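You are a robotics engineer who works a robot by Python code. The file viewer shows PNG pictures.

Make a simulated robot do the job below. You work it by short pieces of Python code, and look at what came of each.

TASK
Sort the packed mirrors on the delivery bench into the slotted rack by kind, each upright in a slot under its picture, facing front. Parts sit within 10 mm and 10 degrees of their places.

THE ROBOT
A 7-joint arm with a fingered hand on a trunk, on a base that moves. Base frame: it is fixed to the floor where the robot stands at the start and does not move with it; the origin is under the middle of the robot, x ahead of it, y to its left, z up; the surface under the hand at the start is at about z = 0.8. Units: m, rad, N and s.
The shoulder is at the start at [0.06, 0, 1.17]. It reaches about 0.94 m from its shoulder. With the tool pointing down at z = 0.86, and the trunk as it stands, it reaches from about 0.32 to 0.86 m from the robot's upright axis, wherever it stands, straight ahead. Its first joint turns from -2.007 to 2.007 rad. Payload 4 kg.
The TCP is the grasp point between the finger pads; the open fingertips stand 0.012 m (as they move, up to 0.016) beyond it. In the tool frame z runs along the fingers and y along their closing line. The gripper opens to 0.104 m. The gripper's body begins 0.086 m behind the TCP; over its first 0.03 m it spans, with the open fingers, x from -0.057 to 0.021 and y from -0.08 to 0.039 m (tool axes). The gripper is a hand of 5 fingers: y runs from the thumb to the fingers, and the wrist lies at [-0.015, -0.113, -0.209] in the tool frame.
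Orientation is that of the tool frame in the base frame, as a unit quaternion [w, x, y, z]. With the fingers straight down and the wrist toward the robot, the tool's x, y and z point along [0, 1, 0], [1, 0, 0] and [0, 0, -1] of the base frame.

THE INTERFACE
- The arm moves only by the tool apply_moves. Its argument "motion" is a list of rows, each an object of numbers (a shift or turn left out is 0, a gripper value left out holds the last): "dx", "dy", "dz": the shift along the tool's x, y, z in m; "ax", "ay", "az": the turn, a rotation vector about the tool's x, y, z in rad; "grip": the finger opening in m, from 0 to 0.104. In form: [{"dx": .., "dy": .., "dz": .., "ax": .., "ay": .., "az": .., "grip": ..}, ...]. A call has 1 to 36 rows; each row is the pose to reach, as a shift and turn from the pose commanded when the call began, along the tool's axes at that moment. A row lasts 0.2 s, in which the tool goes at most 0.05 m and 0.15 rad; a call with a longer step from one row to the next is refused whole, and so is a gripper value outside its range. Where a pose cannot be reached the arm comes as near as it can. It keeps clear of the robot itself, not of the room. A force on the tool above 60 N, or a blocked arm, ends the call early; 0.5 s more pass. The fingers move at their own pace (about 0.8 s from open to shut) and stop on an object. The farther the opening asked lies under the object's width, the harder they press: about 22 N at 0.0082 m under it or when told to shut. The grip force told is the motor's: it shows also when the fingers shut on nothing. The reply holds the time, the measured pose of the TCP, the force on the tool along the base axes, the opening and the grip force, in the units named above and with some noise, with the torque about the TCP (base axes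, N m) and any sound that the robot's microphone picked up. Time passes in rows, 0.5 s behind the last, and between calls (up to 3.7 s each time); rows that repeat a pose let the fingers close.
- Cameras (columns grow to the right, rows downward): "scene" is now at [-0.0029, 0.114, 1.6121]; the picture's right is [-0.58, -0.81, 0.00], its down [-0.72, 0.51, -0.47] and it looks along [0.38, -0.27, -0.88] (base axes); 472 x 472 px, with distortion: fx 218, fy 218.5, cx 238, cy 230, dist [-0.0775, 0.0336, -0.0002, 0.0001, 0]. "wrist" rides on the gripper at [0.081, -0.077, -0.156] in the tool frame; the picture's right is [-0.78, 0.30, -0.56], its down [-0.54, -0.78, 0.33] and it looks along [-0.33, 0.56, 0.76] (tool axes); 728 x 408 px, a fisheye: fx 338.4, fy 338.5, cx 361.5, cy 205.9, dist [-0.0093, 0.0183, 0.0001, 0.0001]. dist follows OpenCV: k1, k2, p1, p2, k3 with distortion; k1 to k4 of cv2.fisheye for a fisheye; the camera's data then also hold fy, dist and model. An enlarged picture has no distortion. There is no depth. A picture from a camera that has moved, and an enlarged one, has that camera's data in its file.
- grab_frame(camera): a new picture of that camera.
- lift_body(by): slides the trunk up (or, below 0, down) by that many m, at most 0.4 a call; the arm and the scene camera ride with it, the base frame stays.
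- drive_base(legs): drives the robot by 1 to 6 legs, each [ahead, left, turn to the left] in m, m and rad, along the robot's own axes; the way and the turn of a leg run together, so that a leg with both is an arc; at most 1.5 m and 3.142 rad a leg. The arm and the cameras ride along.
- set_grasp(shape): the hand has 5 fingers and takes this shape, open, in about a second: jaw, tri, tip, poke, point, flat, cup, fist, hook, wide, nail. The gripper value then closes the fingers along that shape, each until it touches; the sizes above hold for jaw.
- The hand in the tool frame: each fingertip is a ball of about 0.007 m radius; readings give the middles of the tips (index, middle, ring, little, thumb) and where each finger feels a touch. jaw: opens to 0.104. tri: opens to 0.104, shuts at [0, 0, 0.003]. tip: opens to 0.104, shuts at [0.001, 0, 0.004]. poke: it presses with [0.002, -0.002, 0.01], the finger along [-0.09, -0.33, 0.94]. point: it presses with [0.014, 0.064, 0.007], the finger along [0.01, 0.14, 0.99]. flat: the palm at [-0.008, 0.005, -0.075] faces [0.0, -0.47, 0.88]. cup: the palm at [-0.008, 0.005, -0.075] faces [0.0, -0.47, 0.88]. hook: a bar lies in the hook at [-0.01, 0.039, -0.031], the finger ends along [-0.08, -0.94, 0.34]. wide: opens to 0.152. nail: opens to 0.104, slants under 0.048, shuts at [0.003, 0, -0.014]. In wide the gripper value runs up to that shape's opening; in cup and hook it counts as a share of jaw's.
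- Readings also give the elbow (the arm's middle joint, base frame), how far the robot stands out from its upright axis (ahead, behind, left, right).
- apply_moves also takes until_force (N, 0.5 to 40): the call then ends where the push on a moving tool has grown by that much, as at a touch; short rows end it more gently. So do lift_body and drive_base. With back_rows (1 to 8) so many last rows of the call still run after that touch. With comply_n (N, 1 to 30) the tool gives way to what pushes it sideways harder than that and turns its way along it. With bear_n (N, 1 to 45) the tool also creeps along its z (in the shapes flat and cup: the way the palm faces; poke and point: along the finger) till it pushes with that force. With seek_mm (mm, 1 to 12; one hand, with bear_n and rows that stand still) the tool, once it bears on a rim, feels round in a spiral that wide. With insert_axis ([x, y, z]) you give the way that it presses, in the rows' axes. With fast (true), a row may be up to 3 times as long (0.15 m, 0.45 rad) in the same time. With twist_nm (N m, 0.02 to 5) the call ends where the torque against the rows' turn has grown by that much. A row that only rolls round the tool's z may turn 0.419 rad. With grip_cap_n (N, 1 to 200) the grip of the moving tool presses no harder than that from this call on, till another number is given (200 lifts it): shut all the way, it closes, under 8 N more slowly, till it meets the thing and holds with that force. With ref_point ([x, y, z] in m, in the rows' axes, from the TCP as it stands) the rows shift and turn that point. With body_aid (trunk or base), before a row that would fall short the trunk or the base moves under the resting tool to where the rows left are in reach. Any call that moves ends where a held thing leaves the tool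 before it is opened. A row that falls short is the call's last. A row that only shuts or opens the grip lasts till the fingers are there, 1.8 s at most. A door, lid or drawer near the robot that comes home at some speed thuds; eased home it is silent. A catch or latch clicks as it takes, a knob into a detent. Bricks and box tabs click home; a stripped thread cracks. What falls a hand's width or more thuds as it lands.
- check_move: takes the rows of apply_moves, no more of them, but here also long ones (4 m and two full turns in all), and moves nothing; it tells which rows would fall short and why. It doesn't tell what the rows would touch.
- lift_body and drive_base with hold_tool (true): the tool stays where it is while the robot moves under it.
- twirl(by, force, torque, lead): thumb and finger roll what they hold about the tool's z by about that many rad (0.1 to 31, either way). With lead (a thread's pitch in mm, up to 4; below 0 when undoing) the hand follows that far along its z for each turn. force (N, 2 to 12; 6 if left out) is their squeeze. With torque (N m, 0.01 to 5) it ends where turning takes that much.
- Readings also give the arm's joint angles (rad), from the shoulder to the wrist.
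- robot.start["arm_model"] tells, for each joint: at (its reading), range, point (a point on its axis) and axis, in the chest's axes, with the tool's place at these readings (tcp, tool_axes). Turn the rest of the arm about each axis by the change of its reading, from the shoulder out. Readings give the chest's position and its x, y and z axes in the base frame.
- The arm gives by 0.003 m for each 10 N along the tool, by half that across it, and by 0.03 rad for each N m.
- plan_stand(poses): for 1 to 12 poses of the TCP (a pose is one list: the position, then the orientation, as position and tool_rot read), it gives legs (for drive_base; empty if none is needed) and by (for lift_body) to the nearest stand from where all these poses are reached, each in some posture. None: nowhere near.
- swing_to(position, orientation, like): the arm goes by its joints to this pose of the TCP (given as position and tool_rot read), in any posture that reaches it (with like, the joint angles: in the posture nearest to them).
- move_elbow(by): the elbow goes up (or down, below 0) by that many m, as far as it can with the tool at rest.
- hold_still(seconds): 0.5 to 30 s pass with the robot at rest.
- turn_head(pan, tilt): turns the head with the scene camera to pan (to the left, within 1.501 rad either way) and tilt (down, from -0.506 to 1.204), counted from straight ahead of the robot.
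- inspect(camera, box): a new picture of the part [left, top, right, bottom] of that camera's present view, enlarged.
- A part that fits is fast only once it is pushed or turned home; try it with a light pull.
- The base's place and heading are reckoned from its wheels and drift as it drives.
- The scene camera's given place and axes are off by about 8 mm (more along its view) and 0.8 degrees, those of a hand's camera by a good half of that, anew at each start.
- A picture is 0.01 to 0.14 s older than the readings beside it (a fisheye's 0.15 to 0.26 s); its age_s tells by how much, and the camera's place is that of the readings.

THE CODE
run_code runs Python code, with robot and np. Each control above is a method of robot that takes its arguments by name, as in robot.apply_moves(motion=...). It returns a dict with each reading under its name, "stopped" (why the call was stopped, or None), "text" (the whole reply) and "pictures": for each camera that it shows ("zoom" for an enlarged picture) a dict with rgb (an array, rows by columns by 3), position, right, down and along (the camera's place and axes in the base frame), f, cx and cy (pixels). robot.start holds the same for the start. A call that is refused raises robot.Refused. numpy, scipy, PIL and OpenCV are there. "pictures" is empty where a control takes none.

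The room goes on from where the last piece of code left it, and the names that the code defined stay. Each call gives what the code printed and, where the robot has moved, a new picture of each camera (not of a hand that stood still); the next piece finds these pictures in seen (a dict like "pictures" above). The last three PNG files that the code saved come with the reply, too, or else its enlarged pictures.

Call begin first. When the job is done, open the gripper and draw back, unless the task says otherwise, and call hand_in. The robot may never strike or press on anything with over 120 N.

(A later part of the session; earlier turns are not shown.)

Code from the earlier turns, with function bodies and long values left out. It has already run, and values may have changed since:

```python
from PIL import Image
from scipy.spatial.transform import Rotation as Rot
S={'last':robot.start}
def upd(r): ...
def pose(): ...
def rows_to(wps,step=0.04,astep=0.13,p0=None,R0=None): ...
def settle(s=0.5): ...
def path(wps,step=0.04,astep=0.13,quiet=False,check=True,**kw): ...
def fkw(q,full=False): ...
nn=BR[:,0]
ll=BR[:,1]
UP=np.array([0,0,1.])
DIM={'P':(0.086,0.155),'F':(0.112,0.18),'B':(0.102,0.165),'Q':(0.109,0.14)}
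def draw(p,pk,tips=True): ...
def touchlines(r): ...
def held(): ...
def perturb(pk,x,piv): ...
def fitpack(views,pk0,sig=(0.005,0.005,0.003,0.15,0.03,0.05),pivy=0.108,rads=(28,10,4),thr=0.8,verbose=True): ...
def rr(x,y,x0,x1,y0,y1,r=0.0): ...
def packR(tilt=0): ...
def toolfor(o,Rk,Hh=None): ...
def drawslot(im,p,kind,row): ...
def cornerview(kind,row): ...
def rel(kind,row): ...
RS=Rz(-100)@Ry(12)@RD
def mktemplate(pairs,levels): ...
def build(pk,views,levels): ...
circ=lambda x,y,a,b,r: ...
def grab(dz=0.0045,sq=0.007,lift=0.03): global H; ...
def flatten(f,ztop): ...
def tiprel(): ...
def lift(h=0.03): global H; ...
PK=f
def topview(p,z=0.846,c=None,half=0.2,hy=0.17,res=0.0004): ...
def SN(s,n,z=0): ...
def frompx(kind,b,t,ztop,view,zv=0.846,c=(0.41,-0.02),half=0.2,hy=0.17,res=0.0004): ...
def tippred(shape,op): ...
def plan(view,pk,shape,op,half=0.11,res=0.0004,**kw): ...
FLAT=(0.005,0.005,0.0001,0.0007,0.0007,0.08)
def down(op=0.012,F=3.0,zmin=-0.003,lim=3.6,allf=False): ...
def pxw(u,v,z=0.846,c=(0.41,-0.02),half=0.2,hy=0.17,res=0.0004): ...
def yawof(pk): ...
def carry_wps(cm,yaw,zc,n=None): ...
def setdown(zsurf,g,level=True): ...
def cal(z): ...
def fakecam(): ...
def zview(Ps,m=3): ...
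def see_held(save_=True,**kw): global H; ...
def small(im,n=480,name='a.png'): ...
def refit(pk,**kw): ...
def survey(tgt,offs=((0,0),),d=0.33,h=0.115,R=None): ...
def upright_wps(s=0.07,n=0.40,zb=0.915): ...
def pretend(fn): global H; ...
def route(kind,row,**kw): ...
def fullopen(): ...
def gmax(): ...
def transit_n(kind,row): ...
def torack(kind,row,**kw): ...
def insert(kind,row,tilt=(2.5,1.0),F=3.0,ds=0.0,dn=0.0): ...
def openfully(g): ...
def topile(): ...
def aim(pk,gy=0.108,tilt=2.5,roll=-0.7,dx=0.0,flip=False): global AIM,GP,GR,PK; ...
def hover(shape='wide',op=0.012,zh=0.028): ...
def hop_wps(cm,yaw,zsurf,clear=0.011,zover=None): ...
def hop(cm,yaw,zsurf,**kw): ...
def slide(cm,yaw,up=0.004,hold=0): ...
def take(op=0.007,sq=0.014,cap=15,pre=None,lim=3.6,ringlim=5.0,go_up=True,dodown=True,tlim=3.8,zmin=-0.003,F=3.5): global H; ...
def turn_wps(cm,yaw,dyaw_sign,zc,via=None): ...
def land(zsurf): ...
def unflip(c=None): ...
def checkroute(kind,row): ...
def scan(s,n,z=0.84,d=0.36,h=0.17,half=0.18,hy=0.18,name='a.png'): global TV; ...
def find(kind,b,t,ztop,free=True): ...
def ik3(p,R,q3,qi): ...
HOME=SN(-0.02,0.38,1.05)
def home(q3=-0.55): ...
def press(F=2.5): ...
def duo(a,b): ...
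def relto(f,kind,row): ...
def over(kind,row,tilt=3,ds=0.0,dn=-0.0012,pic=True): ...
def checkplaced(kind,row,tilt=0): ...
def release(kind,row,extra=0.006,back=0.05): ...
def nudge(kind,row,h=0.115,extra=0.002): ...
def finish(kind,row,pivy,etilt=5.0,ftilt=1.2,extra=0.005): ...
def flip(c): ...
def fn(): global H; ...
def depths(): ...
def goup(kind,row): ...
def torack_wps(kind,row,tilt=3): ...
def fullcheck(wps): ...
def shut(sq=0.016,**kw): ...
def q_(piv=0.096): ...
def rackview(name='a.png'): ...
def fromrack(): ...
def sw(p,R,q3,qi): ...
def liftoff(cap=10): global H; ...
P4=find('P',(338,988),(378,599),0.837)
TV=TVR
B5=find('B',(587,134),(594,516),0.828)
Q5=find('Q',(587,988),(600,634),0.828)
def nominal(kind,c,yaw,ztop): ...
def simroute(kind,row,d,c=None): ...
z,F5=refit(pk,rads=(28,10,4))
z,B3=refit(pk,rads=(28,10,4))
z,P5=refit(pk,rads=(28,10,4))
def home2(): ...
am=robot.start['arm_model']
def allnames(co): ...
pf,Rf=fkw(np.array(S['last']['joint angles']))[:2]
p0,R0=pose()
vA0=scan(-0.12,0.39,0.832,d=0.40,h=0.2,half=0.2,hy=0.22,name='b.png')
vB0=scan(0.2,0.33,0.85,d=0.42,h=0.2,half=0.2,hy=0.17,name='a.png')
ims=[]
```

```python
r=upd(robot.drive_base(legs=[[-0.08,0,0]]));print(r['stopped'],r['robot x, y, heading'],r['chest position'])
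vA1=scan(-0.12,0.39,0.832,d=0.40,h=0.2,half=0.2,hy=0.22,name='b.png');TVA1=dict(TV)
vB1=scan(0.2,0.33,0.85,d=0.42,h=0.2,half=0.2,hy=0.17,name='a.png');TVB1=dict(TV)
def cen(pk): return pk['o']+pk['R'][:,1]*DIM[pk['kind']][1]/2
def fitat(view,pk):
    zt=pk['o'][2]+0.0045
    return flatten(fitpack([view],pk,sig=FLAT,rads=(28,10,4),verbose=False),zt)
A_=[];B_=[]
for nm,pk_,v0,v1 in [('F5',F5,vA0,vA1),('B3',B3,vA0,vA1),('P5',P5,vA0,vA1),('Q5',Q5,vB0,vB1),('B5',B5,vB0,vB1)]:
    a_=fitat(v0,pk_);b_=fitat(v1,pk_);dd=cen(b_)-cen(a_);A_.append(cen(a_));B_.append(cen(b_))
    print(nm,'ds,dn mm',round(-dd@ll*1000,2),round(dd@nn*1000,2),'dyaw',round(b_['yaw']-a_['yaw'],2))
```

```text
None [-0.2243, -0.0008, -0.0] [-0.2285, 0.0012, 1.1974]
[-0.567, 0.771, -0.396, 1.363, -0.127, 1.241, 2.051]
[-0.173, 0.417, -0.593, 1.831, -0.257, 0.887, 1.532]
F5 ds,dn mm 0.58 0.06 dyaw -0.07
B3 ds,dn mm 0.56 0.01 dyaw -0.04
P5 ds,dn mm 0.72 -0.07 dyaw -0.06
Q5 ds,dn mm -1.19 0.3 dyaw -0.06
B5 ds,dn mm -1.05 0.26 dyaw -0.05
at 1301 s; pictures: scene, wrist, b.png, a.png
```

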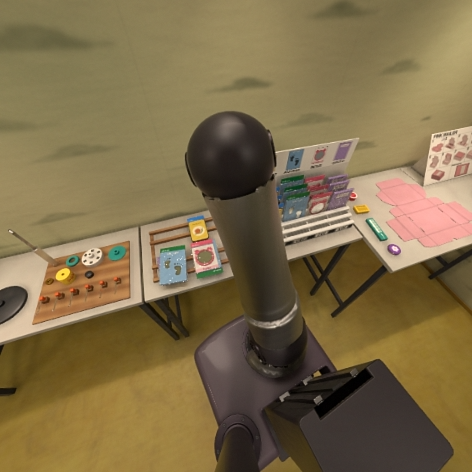

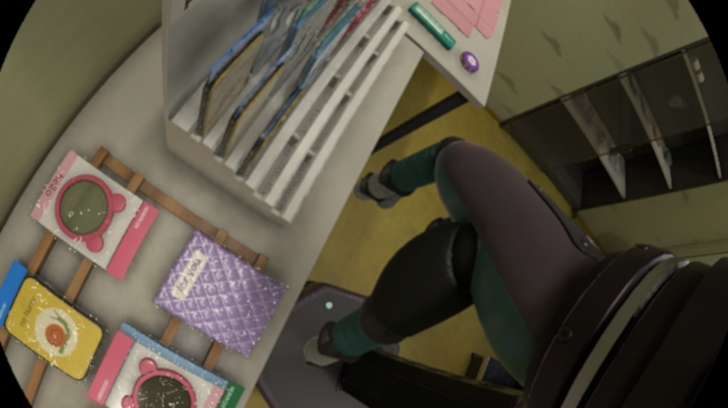

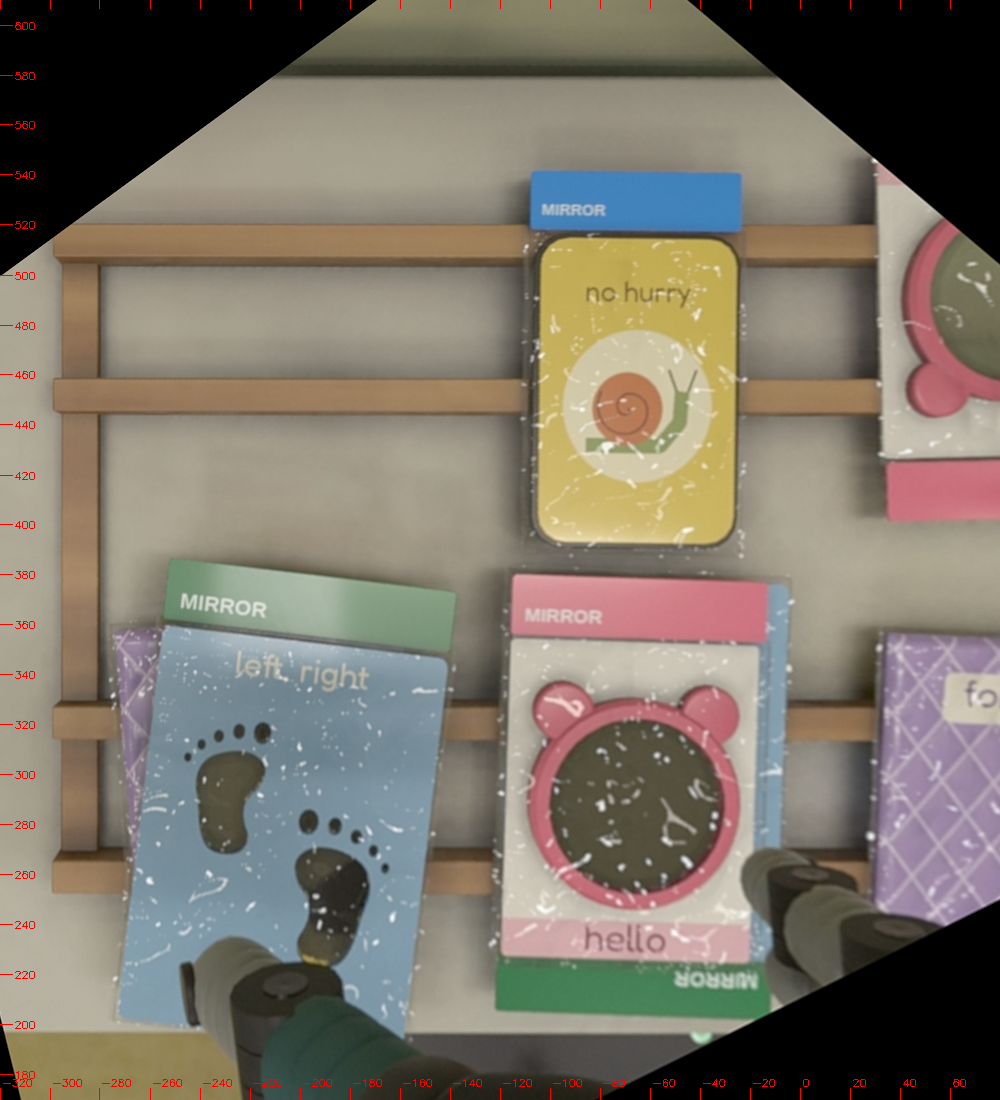

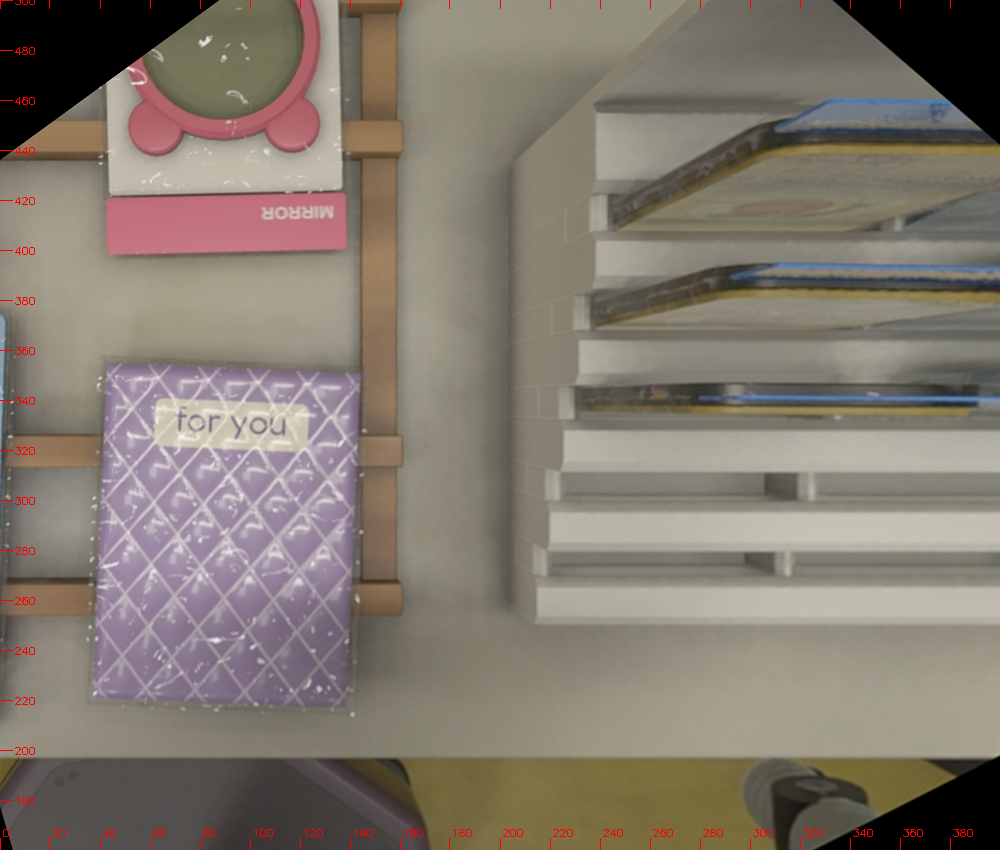

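```python
home2()
aim(F5,gy=0.096,tilt=3,roll=-0.5);z=hover();small(draw(z,PK))
assert checkroute('F',3)
take(op=0.007,sq=0.03,cap=9,zmin=-0.0045,lim=4.5)
finish('F',3,0.096,etilt=5.5,ftilt=1.8,extra=0.004)
```

```text
[-0.316, 0.777, -0.443, 1.361, -0.14, 1.126, 1.791] [0.0689, 0.0766, 1.4464] [-0.2212, 0.0016, 1.1979]
[-0.724, 1.23, -0.414, 1.199, -0.103, 1.201, 2.423]
fit inl 156/176 yrange 57.0 163.0 d mm [1.  0.  0.3] deg [-0.  -0.  -0.2] sd [0.04 0.04 0.05]
every row is in reach
trim 1 [ 1.1 -1.   0.1] [0.25 0.28 0.33]
down [ 1.4 -0.7 -4. ] [-0.38, 0.23, -0.29] [] [[67.4, 103.2, -1.4], [67.3, 86.4, -5.0], [68.2, 70.8, -0.4], [-65.9, 97.0, -1.6]]
shut 0.1142 8.8 [-0.05, 0.08, 1.34] [[64.2, 102.9, -2.9], [64.7, 86.7, -4.4], [63.4, 70.2, -3.9], [-60.5, 97.9, -3.7]]
lift 0.1144 9.1 ['touch: [[0.006, 0.0583, -0.006], [-0.0111, 0.0582, 0.0015], [-0.0278, 0.0577, -0.0042], -, [-0.0001, -0.0548, -0.0046]]']
t 1322.6 pos [ 0.3925 -0.1804  1.0581] q [ 0.069  0.668 -0.056  0.739] F [-0.1, -0.3, -1.3] w 0.114 gf 9.1 stop None
[-0.883, 1.803, -1.194, 1.88, 1.281, -0.449, 2.241] 9.1 ['touch: [[0.0056, 0.0583, -0.0051], [-0.0112, 0.0572, 0.0017], [-0.0278, 0.0566, -0.0031], -, [0.0009, -0.055, -0.0045]]']
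t 1326.1 pos [ 0.2077 -0.422   0.9846] q [ 0.067  0.664 -0.056  0.742] F [0.4, -0.1, -1.8] w 0.1139 gf 8.7 stop None
[0.044, 1.785, -0.925, 1.869, 0.677, -1.368, 2.646] [0.1778, -0.0134, 1.1207] ['touch: [[0.0058, 0.0582, -0.0054], [-0.0113, 0.0572, 0.0008], [-0.0268, 0.0565, -0.0037], -, [0.0012, -0.0549, -0.0048]]']
fit inl 204/206 yrange 65.0 171.0 d mm [ 2.2 -0.7 -0.9] deg [-0.4  0.2 -0.8] sd [0.14 0.15 0.05]
H [-97.6  -0.   -8.3] sag -3.5 tips over mid [-2.1 -3.4 -3.8 -2.7]
trim 0 [ 0.3  0.4 -1.8] [ 0.14 -0.11  0.19]
bottom s,n,z mm [ 0.7 -1.5 43.8]  tilt,yaw,roll [ 5.4 -0.2  0.2]
insert True bottom s,n,z mm [-1.4 -1.4 -2.2]  tilt,yaw,roll [ 2.4  0.3 -0.2] [-0.44, -0.72, 0.15] 8.3 ['touch: [[0.0074, 0.0571, -0.005], [-0.0109, 0.0566, 0.0008], [-0.0271, 0.0575, -0.0032], -, [0.0008, -0.0555, -0.0049]]']
open 0 0.1189 0.0 ['touch: [[0.0072, 0.0581, -0.0063], -, -, -, [0.0013, -0.0558, -0.0062]]']
fit inl 145/146 yrange 93.0 171.0 d mm [ 0.2 -0.5  8.8] deg [ 3.9 -0.  -0.1] sd [0.31 0.25 0.08]
placed F 3 bottom s,n,z [-0.1 -1.4 -0.2] [ 3.9 -0.  -0.1]
nudge 1.0 [-0.43, 0.01, -0.11] []
fit inl 197/197 yrange 73.0 171.0 d mm [-0.2 -0.4  2.6] deg [ 0.2 -0.  -0.1] sd [0.15 0.15 0.04]
placed F 3 bottom s,n,z [-0.4 -2.3 -0.4] [ 0.2 -0.  -0.1]
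at 1346 s; pictures: scene, wrist, a.png
```

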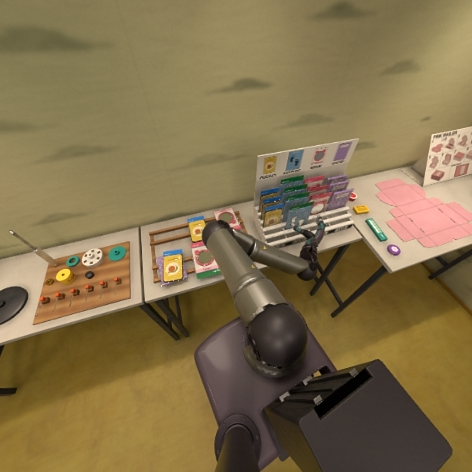

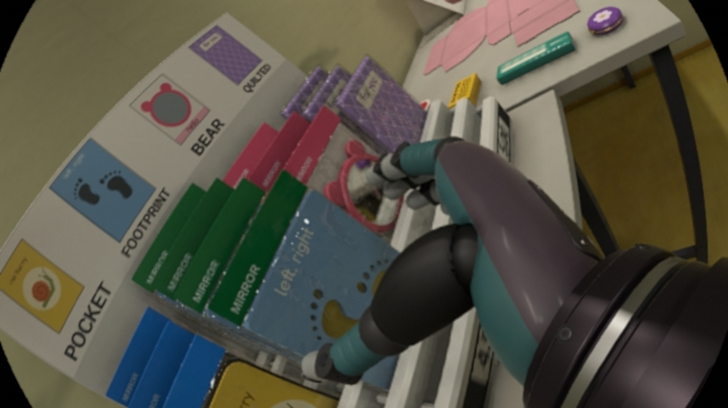

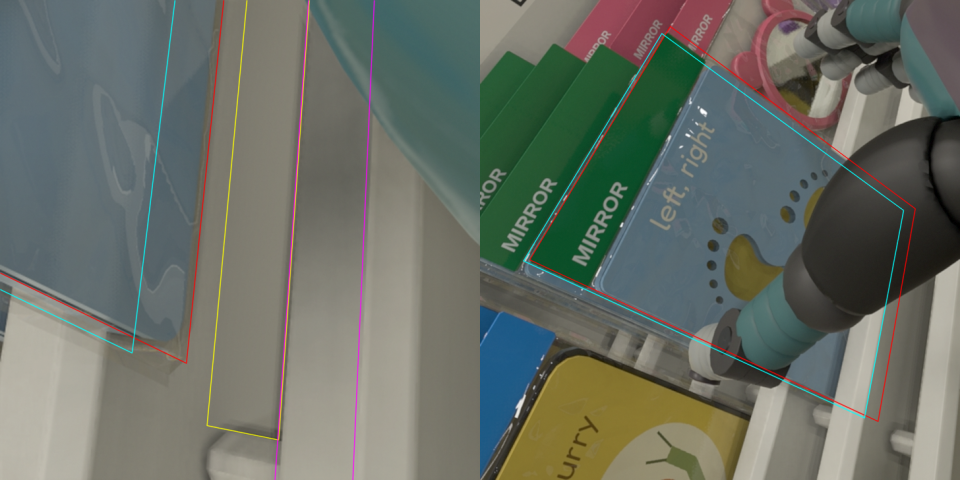

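```python
topile();home2()
v=scan(-0.10,0.33,0.837,d=0.42,h=0.2,half=0.24,hy=0.16)
P4=fitat(v,P4);ped=cen(P4);print(-ped@ll,ped@nn,P4['yaw'])
aim(Q5,gy=0.079,tilt=0.5,roll=-0.5);z=hover();small(draw(z,PK),name='b.png')
down(op=0.007,F=3.5,zmin=-0.002,lim=4.2)
```

```text
[-0.435, 0.796, -0.592, 1.375, -0.023, 1.136, 1.738]
[-0.435, 0.796, -0.592, 1.375, -0.023, 1.136, 1.738] [0.061, 0.1076, 1.4433] [-0.2226, 0.0017, 1.1974]
[-0.803, 0.609, -0.609, 1.623, -0.066, 1.19, 2.028]
-0.20775792533904372 0.29290219966264647 -16.256032426623335
[-0.41, 1.155, -0.616, 1.693, -0.12, 0.585, 1.972]
fit inl 113/120 yrange 8.0 136.0 d mm [-0.1 -0.2 -0.1] deg [0.  0.  0.1] sd [0.04 0.04 0.08]
trim 1 [-0.   0.3  0.9] [-0.33 -0.06  0.23]
down [-0.5  1.  -2.7] [0.08, -0.05, -0.18] [] [[63.6, 84.3, -2.2], [64.8, 67.4, -2.9], [63.8, 50.9, -0.3], [-66.8, 77.8, -1.8]]
at 1366 s; pictures: scene, wrist, a.png, b.png
```

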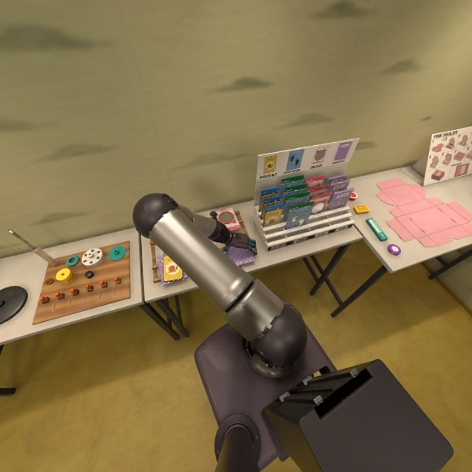

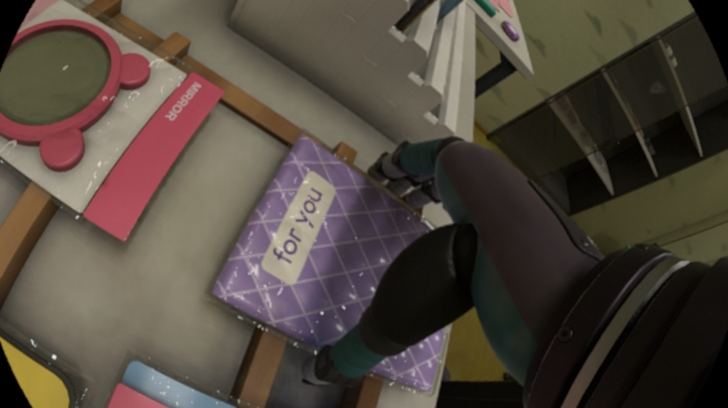

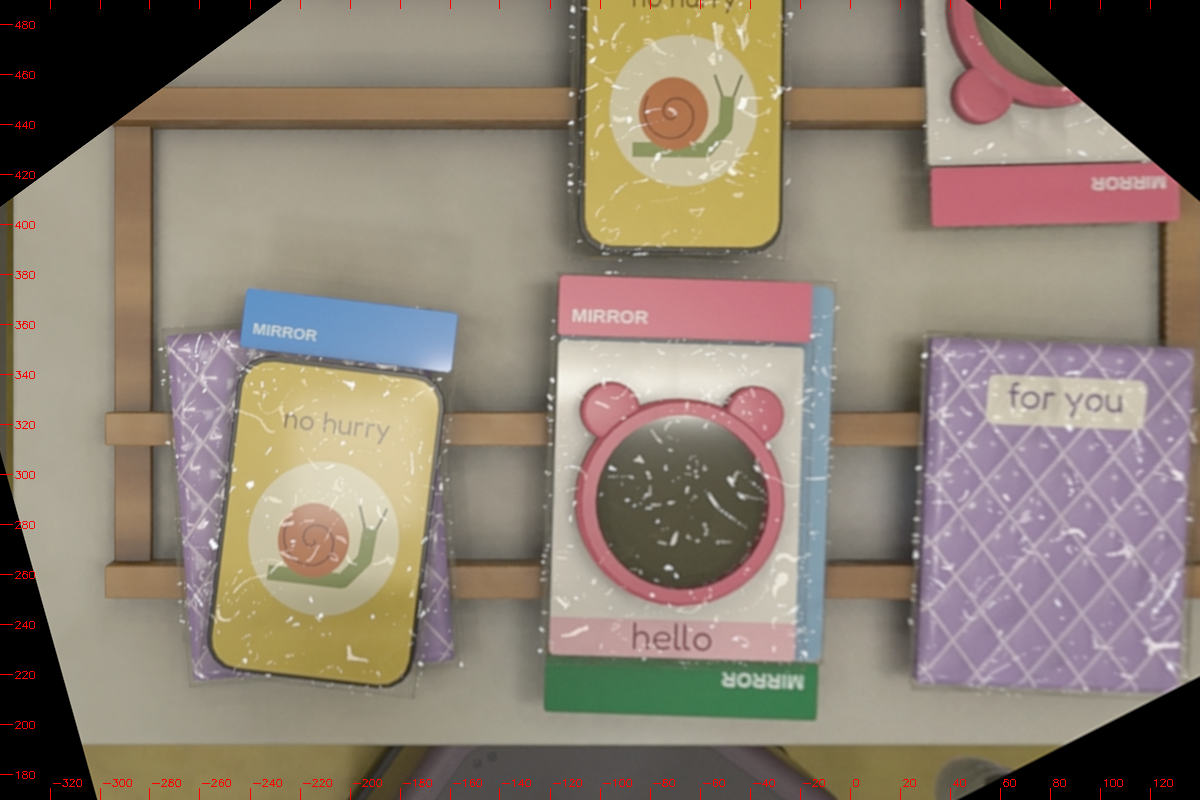

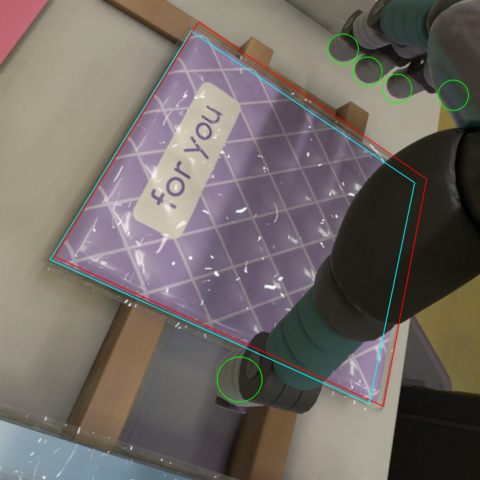

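```python
take(op=0.007,sq=0.02,cap=9,go_up=False,dodown=False,tlim=4.2,ringlim=5.8)
pk=hop(ped,P4['yaw'],0.837,clear=0.015)
z,Q5=refit(pk,rads=(28,10,4));small(draw(z,Q5));print((cen(Q5)-ped)@P4['R'],Q5['yaw'])
```

```text
shut 0.1108 8.4 [-0.06, -0.94, 2.2] [[64.2, 84.9, -2.0], [63.8, 68.1, -2.4], [64.8, 50.9, 0.6], [-59.0, 78.6, -3.4]]
lift 0.11 8.8 ['touch: [[0.0069, 0.0551, -0.0052], [-0.0111, 0.0564, 0.0015], [-0.0276, 0.0563, -0.0023], -, [-0.0005, -0.0545, -0.0046]]']
hop None 9.3 ['touch: [[0.0075, 0.0552, -0.0042], [-0.0115, 0.055, 0.0031], [-0.0288, 0.0547, -0.0018], -, [-0.0002, -0.0552, -0.0041]]']
set [ 0.4 -0.3  0. ] [-0.4, -0.8, 0.3]
open 0 0.1161 0.1 []
fit inl 96/99 yrange 16.0 133.0 d mm [ 2.7 -2.  -0.1] deg [ 0.   0.  -0.1] sd [0.04 0.04 0.09]
[ 0.0029 -0.0015  0.009 ] -16.04137638250949
at 1377 s; pictures: scene, wrist, a.png
```

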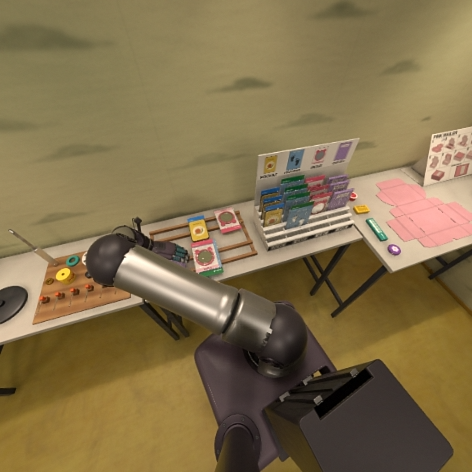

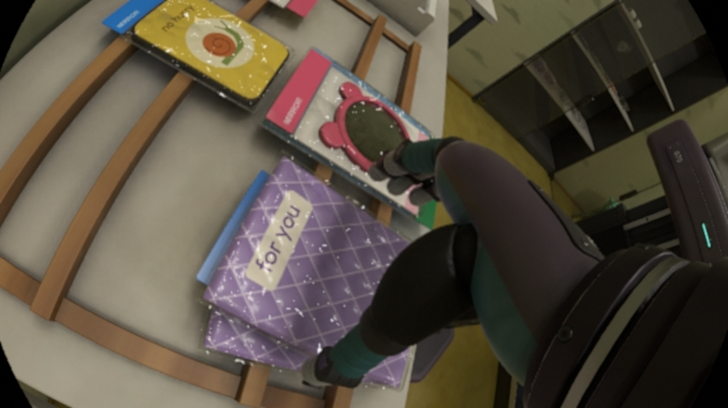

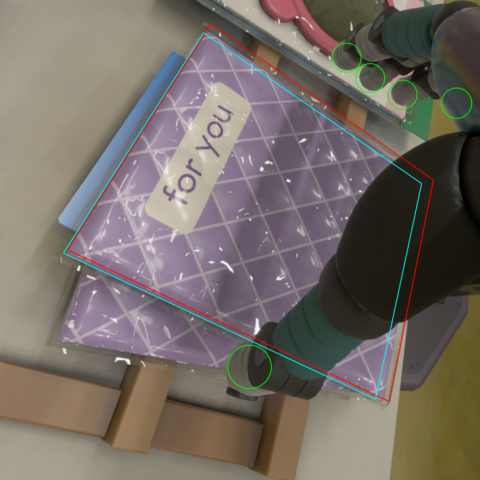

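```python
aim(Q5,gy=0.09,tilt=3,roll=-0.5)
assert checkroute('Q',3)
take(op=0.007,sq=0.03,cap=9,zmin=-0.0045,lim=4.5)
finish('Q',3,0.09,etilt=5.5,ftilt=1.8,extra=0.004)
```

```text
every row is in reach
trim 1 [ 0.1  0.6 -0.4] [ 0.09 -0.17  0.05]
down [ 1.9  1.  -4.8] [0.05, -0.14, 0.26] [] [[62.8, 97.7, -3.8], [63.6, 80.2, -6.5], [64.5, 63.3, -3.8], [-66.5, 91.1, -3.0]]
shut 0.1117 9.6 [0.01, 0.12, 0.18] [[60.7, 96.9, -4.1], [60.7, 79.7, -6.9], [59.9, 65.0, -4.7], [-61.0, 92.7, -5.3]]
lift 0.1124 8.8 ['touch: [[0.0061, 0.0556, -0.0071], [-0.0108, 0.0561, 0.0015], [-0.0278, 0.0566, -0.0032], -, [0.0009, -0.0541, -0.0055]]']
t 1391.6 pos [ 0.3965 -0.1786  1.0477] q [ 0.064  0.667 -0.062  0.739] F [0.0, 0.2, -0.9] w 0.1117 gf 9.3 stop None
[-0.897, 1.855, -1.213, 1.855, 1.325, -0.4, 2.251] 9.3 ['touch: [[0.0063, 0.056, -0.0058], [-0.0108, 0.0565, 0.0019], [-0.0283, 0.0561, -0.003], -, [0.001, -0.054, -0.0053]]']
t 1397.5 pos [ 0.1676 -0.6568  0.981 ] q [ 0.061  0.662 -0.058  0.744] F [0.1, -0.9, -0.8] w 0.1119 gf 8.6 stop None
[0.719, 1.808, -1.117, 1.147, 0.365, -1.223, 2.63] [0.0929, -0.2198, 1.1126] ['touch: [[0.0066, 0.0544, -0.0049], [-0.0115, 0.0543, 0.0013], [-0.0275, 0.0561, -0.0027], -, [-0.0005, -0.0554, -0.0064]]']
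fit inl 228/228 yrange 12.0 133.0 d mm [-0.1 -1.1 -1.9] deg [-1.   0.5  0.1] sd [0.1  0.11 0.05]
H [-92.2   1.9  -9.5] sag -4.4 tips over mid [-2.  -4.8 -2.4 -3.5]
trim 0 [ 0.5 -0.5 -1.5] [-0.14 -0.07  0.23]
bottom s,n,z mm [-0.5 -1.9 43.5]  tilt,yaw,roll [ 5.4 -0.2 -0.1]
insert True bottom s,n,z mm [ 0.8 -0.9 -0.5]  tilt,yaw,roll [2.4 0.4 0.5] [0.2, -0.07, -0.08] 8.9 ['touch: [[0.0061, 0.0561, -0.0053], [-0.0111, 0.0558, 0.0022], [-0.0277, 0.0562, -0.0037], -, [0.0011, -0.0548, -0.0049]]']
open 0 0.1128 0.0 ['touch: [[0.0054, 0.0567, -0.0054], -, -, -, [0.001, -0.0545, -0.0063]]']
fit inl 189/190 yrange 39.0 133.0 d mm [ 1.   0.9 11.6] deg [ 7.2  0.3 -0.2] sd [0.14 0.13 0.06]
placed Q 3 bottom s,n,z [0.6 1.9 1.8] [ 7.2  0.3 -0.2]
nudge -0.9 [0.03, -0.04, 0.13] []
fit inl 256/257 yrange 8.0 133.0 d mm [1.2 1.1 0.4] deg [ 0.4  0.1 -0.2] sd [0.11 0.11 0.05]
placed Q 3 bottom s,n,z [0.8 0.3 1.1] [ 0.4  0.1 -0.2]
at 1418 s; pictures: scene, wrist, a.png
```

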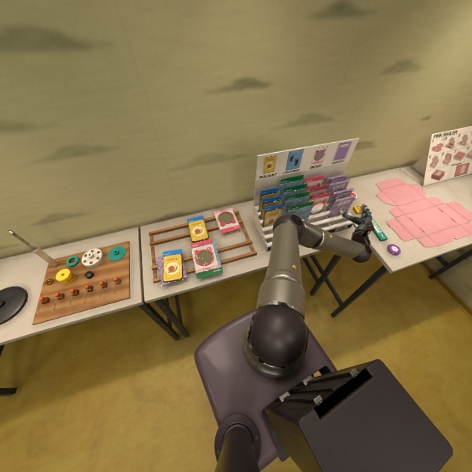

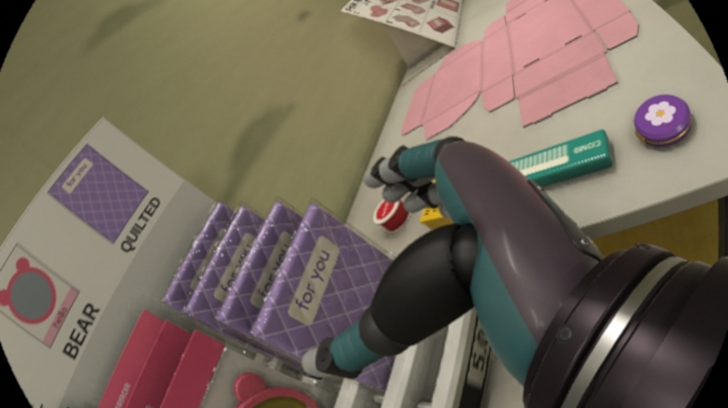

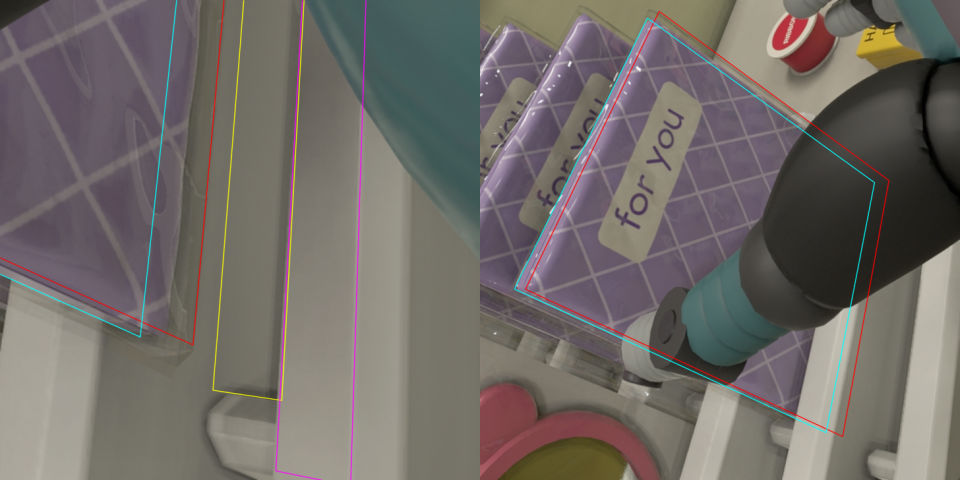

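```python
topile();home2()
aim(B3,gy=0.081,tilt=-3,roll=-1,dx=0.0005)
z=hover('tri',op=0.012);small(draw(z,PK))
assert checkroute('B',3)
down(op=0.006,F=4.5,zmin=0.001);shut(sq=0.014,grip_cap_n=10);print(touchlines(S['last']))
```

```text
[-0.527, 0.84, -0.747, 1.388, 0.103, 1.131, 1.656]
[-0.527, 0.84, -0.747, 1.388, 0.103, 1.131, 1.656] [0.0622, 0.1347, 1.4313] [-0.2224, 0.0017, 1.1986]
open [ 0.0573  0.0589 -0.0596]
[-0.695, 1.243, -0.688, 1.445, 0.122, 0.953, 1.965]
fit inl 82/131 yrange 16.0 145.0 d mm [-0.7 -0.6  0.1] deg [-0.  -0.   0.3] sd [0.04 0.04 0.07]
every row is in reach
trim 1 [-0.5  1.8 -1.4] [ 0.11 -0.02  0.49]
down [1.2 0.1 3.5] [-0.25, 0.19, 1.03] ['touch: [-, [-0.0079, 0.0597, 0.0099], -, -, [0.0012, -0.0497, -0.0011]]'] [[59.1, 92.0, 2.3], [59.0, 74.6, 0.6], [-8.8, 60.1, 60.0], [-58.9, 82.5, 0.6]]
shut 0.0979 9.9 [-0.12, -0.74, 2.21] [[58.6, 89.6, 2.3], [58.3, 72.5, 3.1], [-7.3, 60.8, 68.1], [-55.2, 81.4, 2.2]]
['touch: [[0.0093, 0.0523, 0.0002], [-0.0069, 0.0551, 0.0067], -, -, [-0.0006, -0.05, -0.0004]]']
at 1443 s; pictures: scene, wrist, a.png
```

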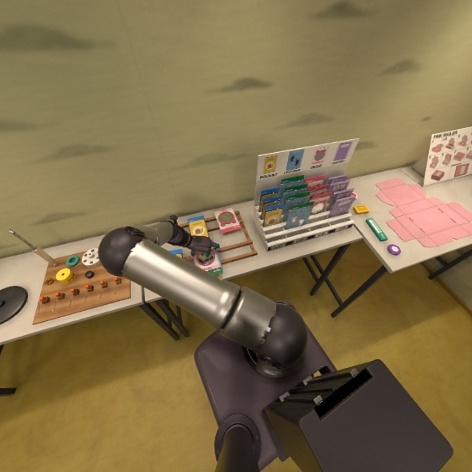

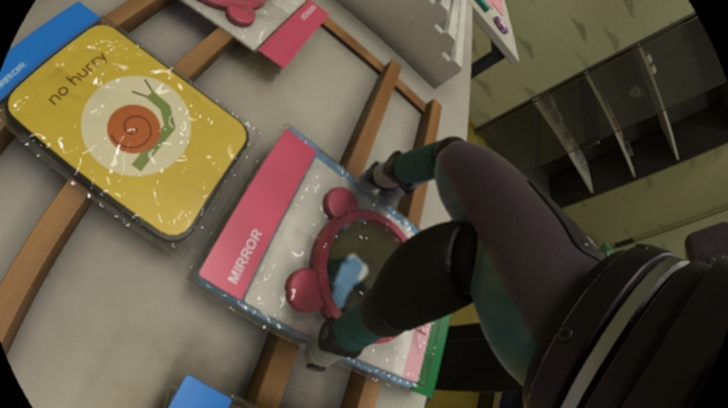

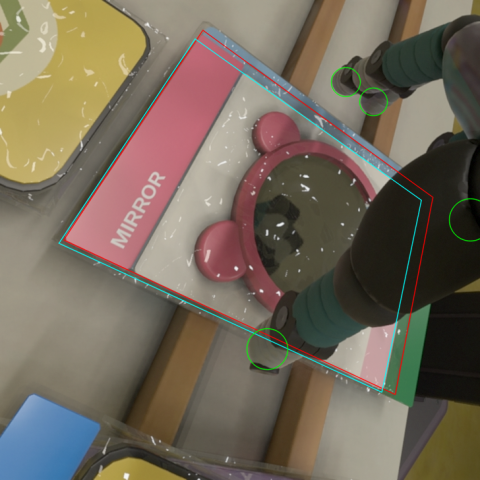

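```python
liftoff();r=S['last'];tt=eval(touchlines(r)[0][7:].replace('-,','None,'));print(tt)
tp=np.array(r['fingertips']);print([np.round((np.array(a)-b)*1000,1) for a,b in zip(tt,tp) if a is not None])
goup('B',3);print(touchlines(S['last']))
finish('B',3,0.081)
```

```text
lift 0.0976 9.9 ['touch: [[0.0095, 0.0516, 0.0005], [-0.0091, 0.0518, 0.0044], -, -, [0.0017, -0.0505, 0.0011]]'] [[0.0076, 0.0572, 0.0032], [-0.0095, 0.0568, 0.0034], [-0.0251, -0.0041, -0.0659], [-0.0368, -0.0048, -0.0706], [0.0018, -0.0569, 0.0017]]
[[0.0095, 0.0516, 0.0005], [-0.0091, 0.0518, 0.0044], None, None, [0.0017, -0.0505, 0.0011]]
[array([ 1.9, -5.6, -2.7]), array([ 0.4, -5. ,  1. ]), array([-0.1,  6.4, -0.6])]
t 1445.8 pos [0.3114 0.0109 0.8672] q [ 0.006  0.995 -0.098 -0.016] F [-0.4, 0.0, -0.4] w 0.0893 gf 10.2 stop stopped in row 3: the held thing left the tool; the commanded pose is now the measured one
[-0.845, 1.367, -0.951, 1.471, 0.461, 0.99, 1.744] 10.2
Traceback (most recent call last):
  File "code170", line 3, in <module>
    goup('B',3);print(touchlines(S['last']))
    ~~~~^^^^^^^
  File "code115", line 9, in goup
    if r['stopped']: raise RuntimeError('stopped')
                     ^^^^^^^^^^^^^^^^^^^^^^^^^^^^^
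RuntimeError: stopped
at 1446 s; pictures: scene, wrist
```

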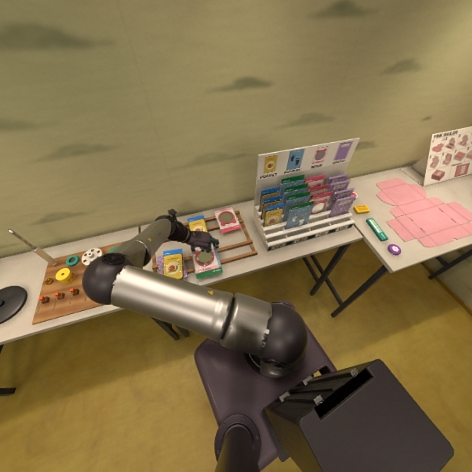

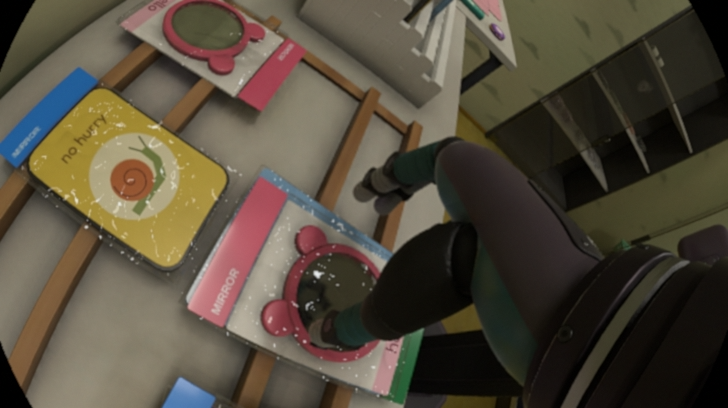

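```python
p0,R0=pose();fullopen();path([(p0+UP*0.03,R0)],quiet=True)
v=scan(-0.02,0.32,0.837,d=0.36,h=0.17,half=0.2,hy=0.14)
B3=fitat(v,B3);B3=fitat(v,B3);c=cen(B3);print(-c@ll,c@nn,B3['yaw'])
small(plan(v,B3,'tri',0.104,gy=0.079,tilt=-2,roll=-1.5,dx=0.0005),500,'b.png')
```

```text
open [ 0.0594  0.0599 -0.0594]
[-0.983, 0.871, -1.114, 1.827, 0.403, 0.979, 1.522]
-0.07029031875607472 0.2990742368904233 -10.644519520262925
cam n 0.388 wrist [0.3223 0.1354 1.0389]
at 1456 s; pictures: scene, wrist, a.png, b.png
```

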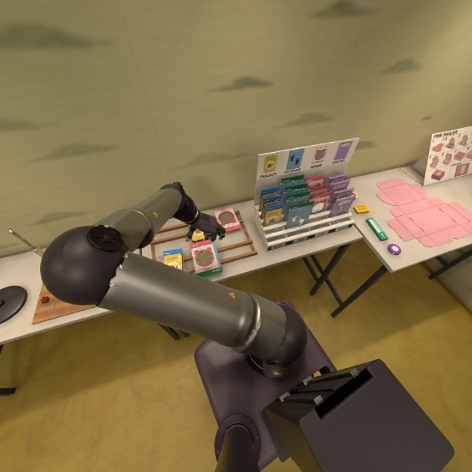

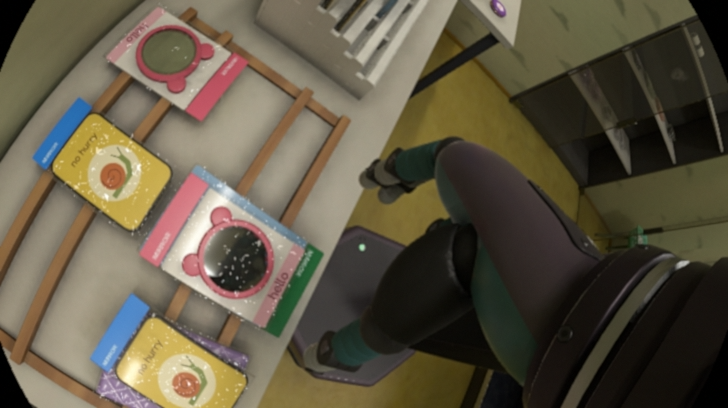

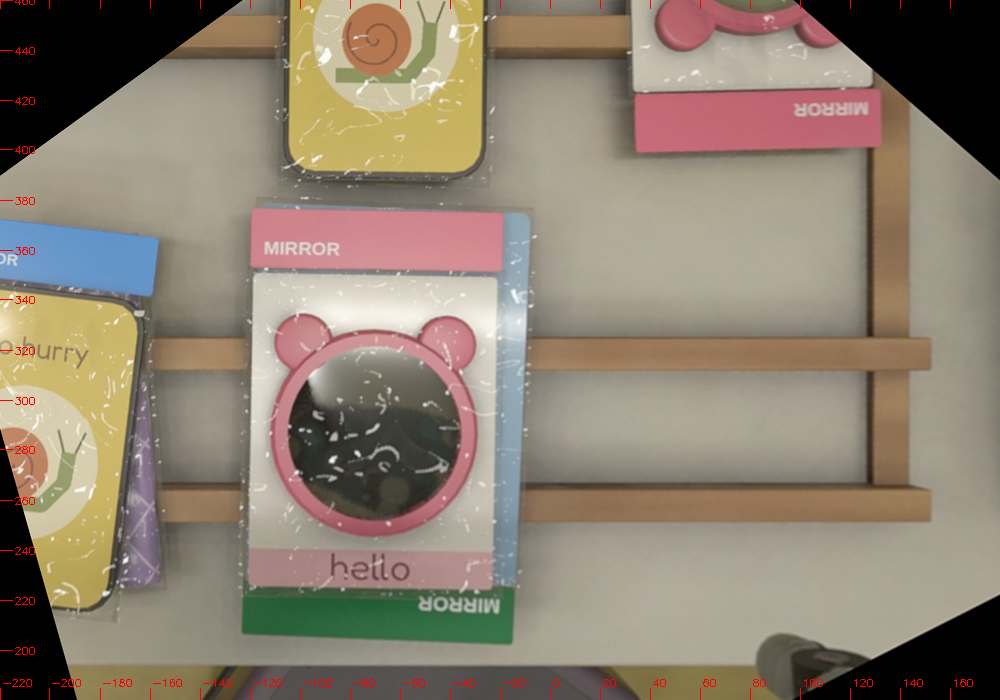

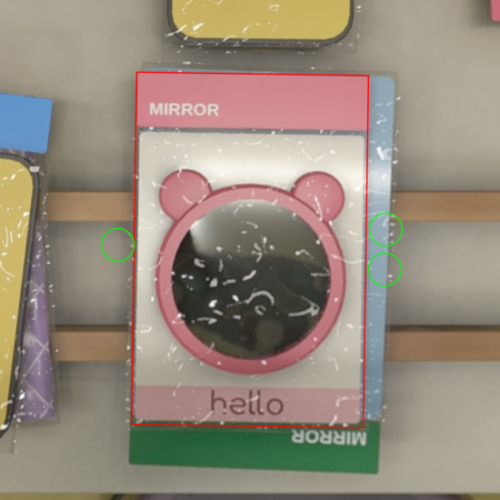

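```python
home2()
aim(B3,gy=0.079,tilt=-2.5,roll=-1.6,dx=0.0005)
z=hover('tri',op=0.012)
down(op=0.006,F=4.5,zmin=0.0);shut(sq=0.014,grip_cap_n=10);print(touchlines(S['last']))
tq=np.array(tiprel());assert tq[3,2]<1.6 and max(tq[:2,2])<3.9
liftoff()
pk=hop(SN(0.066,0.287),-10,0.819,zover=0.828,clear=0.009)
z,B3=refit(pk,rads=(28,10,4));small(draw(z,B3));c=cen(B3);print(-c@ll,c@nn,B3['yaw'])
```

```text
t 1461.0 pos [ 0.3782 -0.0453  1.0499] q [-0.102  0.991 -0.087  0.009] F [0.1, -0.6, 0.0] w 0.095 gf 0.1 stop None
[-0.387, 0.808, -0.562, 1.363, -0.045, 1.117, 1.733]
[-0.387, 0.808, -0.562, 1.363, -0.045, 1.117, 1.733] [0.0692, 0.0996, 1.4342] [-0.2215, 0.0005, 1.1968]
open [ 0.0585  0.0593 -0.0587]
[-0.639, 1.185, -0.555, 1.461, -0.058, 0.941, 2.089]
fit inl 77/131 yrange 51.0 145.0 d mm [ 0.2 -0.5  0. ] deg [-0.  -0.   0.1] sd [0.04 0.04 0.07]
trim 1 [-1.4 -0.3  0.5] [ 0.13  0.1  -0.03]
down [-0.5 -0.4  1. ] [0.58, -0.09, 2.46] ['touch: [[0.0097, 0.0549, 0.0048], [-0.0084, 0.0592, 0.0099], -, -, -]'] [[60.4, 87.5, 0.1], [59.8, 69.3, -0.4], [-7.4, 55.7, 56.4], [-59.2, 77.9, -1.8]]
shut 0.0967 9.9 [0.24, -0.84, 3.54] [[59.4, 85.5, 0.2], [58.7, 67.9, -0.4], [-7.6, 54.5, 65.9], [-55.2, 75.8, -1.8]]
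['touch: [[0.0089, 0.0526, 0.0014], [-0.0061, 0.0573, 0.0094], -, -, [-0.0007, -0.0511, -0.0015]]']
lift 0.0965 10.0 ['touch: [[0.0092, 0.0511, 0.0008], [-0.0092, 0.051, 0.004], -, -, [-0.0003, -0.051, -0.0024]]'] [[0.0091, 0.0574, 0.0037], [-0.009, 0.0554, 0.0041], [-0.0243, -0.0035, -0.066], [-0.0376, -0.0065, -0.0696], [-0.0002, -0.0574, 0.0019]]
hop None 10.0 ['touch: [[0.0099, 0.0501, 0.001], [-0.0084, 0.0511, 0.0039], -, -, [0.0006, -0.0504, -0.0021]]']
set [ 0.5 -0.6  2. ] [-0.5, 0.2, 0.6]
open 0 0.0992 0.1 []
fit inl 87/140 yrange 51.0 145.0 d mm [ 1.3 -1.5 -0. ] deg [-0. -0. -0.] sd [0.04 0.04 0.06]
0.0677561993944 0.2860980719912202 -10.077892942388504
at 1489 s; pictures: scene, wrist, a.png
```

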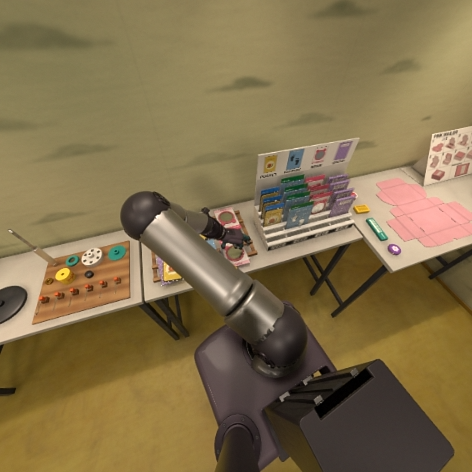

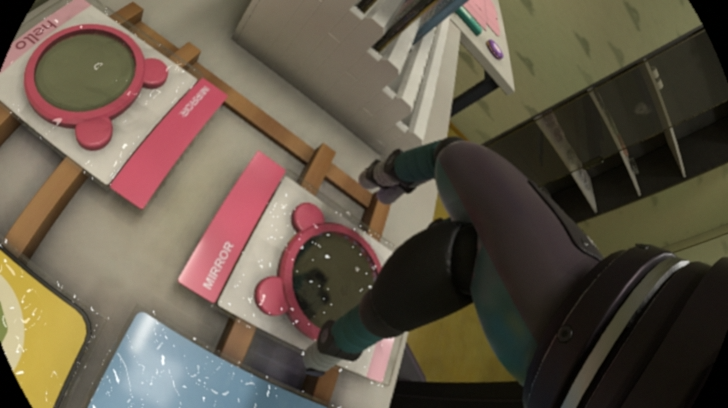

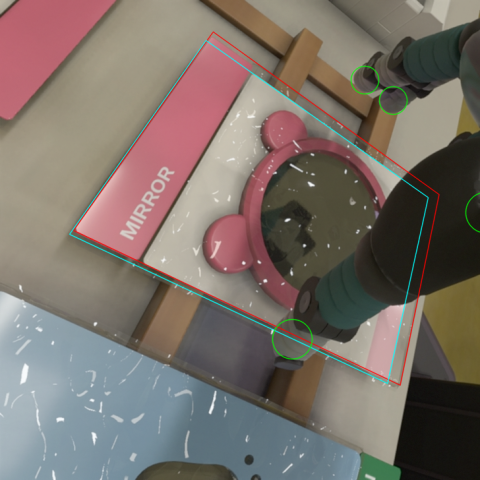

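```python
fullopen()
aim(B3,gy=0.083,tilt=-1.5,roll=-1.2,dx=0.0005)
assert checkroute('B',3)
down(op=0.006,F=3.5,zmin=0.002);shut(sq=0.016,grip_cap_n=10);print(touchlines(S['last']))
tq=np.array(tiprel());assert tq[3,2]<0.8 and max(tq[:2,2])<2.0
liftoff();goup('B',3);print(touchlines(S['last']))
finish('B',3,0.083)
```

```text
open [ 0.0594  0.0593 -0.0588]
every row is in reach
trim 1 [-0.5  1.   2. ] [-0.16 -0.22  0.38]
down [-0.9 -0.8  1.4] [0.29, -0.35, 0.0] ['touch: [-, -, -, -, [-0.0003, -0.0504, -0.0032]]'] [[60.8, 90.7, -0.5], [60.8, 73.1, -0.7], [-6.9, 58.4, 57.1], [-59.0, 81.6, -0.7]]
shut 0.0976 9.2 [-0.07, 0.36, 2.09] [[57.6, 90.6, 2.7], [57.1, 72.4, 1.8], [-6.4, 57.8, 68.8], [-56.8, 81.1, 1.1]]
['touch: [[0.0089, 0.051, 0.0007], [-0.009, 0.0504, 0.0035], -, -, [0.0005, -0.0509, -0.0025]]']
Traceback (most recent call last):
  File "code173", line 5, in <module>
    tq=np.array(tiprel());assert tq[3,2]<0.8 and max(tq[:2,2])<2.0
                                 ^^^^^^^^^^^^^^^^^^^^^^^^^^^^^^^^^
AssertionError
at 1505 s; pictures: scene, wrist
```

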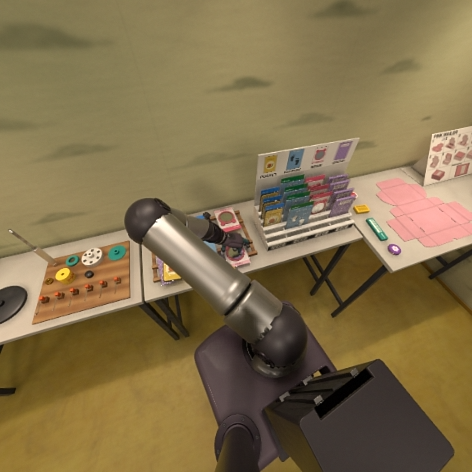

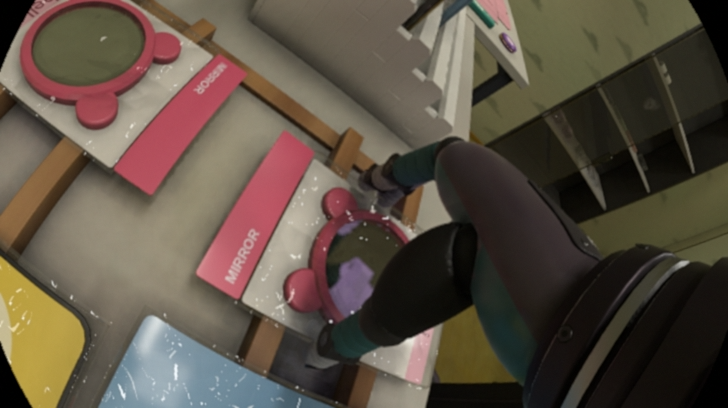

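```python
openfully(0.104);r=settle();print(tiprel())
upd(robot.apply_moves(motion=rows_to([(GP-UP*0.0005,GR)],step=0.001),until_force=3.0));r=settle();print(r['mean force'],tiprel())
shut(sq=0.016,grip_cap_n=10);r=settle();print(r['mean force'],tiprel(),touchlines(r))
liftoff()
z,f=see_held(pivy=0.083,rads=(14,4));settle(2.0);z,f=see_held(pivy=0.083,rads=(14,4));print(touchlines(S['last']))
```

```text
open 0 0.1011 0.0 ['touch: [[0.0094, 0.0511, 0.0001], -, -, -, [0.0018, -0.0501, -0.0036]]']
[[59.5, 92.1, -0.1], [58.9, 73.2, -1.4], [-5.2, 59.2, 66.1], [-60.4, 83.6, -0.4]]
[-0.14, 0.28, 0.11] [[60.1, 91.7, -1.3], [58.8, 73.6, -3.4], [-5.3, 59.6, 64.1], [-60.1, 82.8, -3.1]]
shut 0.0985 10.4 [0.07, 0.36, 2.56] [[60.1, 89.7, -1.6], [57.4, 72.3, -2.1], [-3.1, 57.4, 66.0], [-57.5, 81.0, -2.3]]
[0.18, 0.14, 3.58] [[60.1, 89.7, -1.5], [57.4, 72.3, -2.0], [-3.3, 57.4, 65.9], [-57.5, 81.0, -2.4]] ['touch: [[0.0093, 0.0505, -0.0016], [-0.0096, 0.051, 0.0042], -, -, [-0.0008, -0.0509, -0.0048]]']
lift 0.0983 10.4 ['touch: [[0.0081, 0.0506, -0.0014], [-0.0094, 0.051, 0.0043], -, -, [0.0002, -0.0509, -0.003]]'] [[0.008, 0.0568, 0.0037], [-0.009, 0.0557, 0.0042], [-0.0252, -0.0034, -0.0648], [-0.0369, -0.0057, -0.0701], [0.0001, -0.0592, 0.0017]]
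fit inl 80/116 yrange 16.0 145.0 d mm [ 2.9 -2.4 -3.4] deg [-2.3 -1.   0.7] sd [0.23 0.19 0.09]
H [-83.4   1.9   2.6] sag -1.1 tips over mid [ 1.   0.2 68.5  2.1]
fit inl 68/108 yrange 16.0 145.0 d mm [0.6 0.4 0.9] deg [ 3.1  0.3 -0.2] sd [0.21 0.17 0.09]
H [-83.    2.2   6.3] sag 2.1 tips over mid [-0.   0.3 70.3  0.9]
['touch: [[0.0088, 0.0513, -0.0025], [-0.0077, 0.0509, 0.0042], -, -, [0.0005, -0.0517, -0.0041]]']
at 1515 s; pictures: scene, wrist, a.png
```

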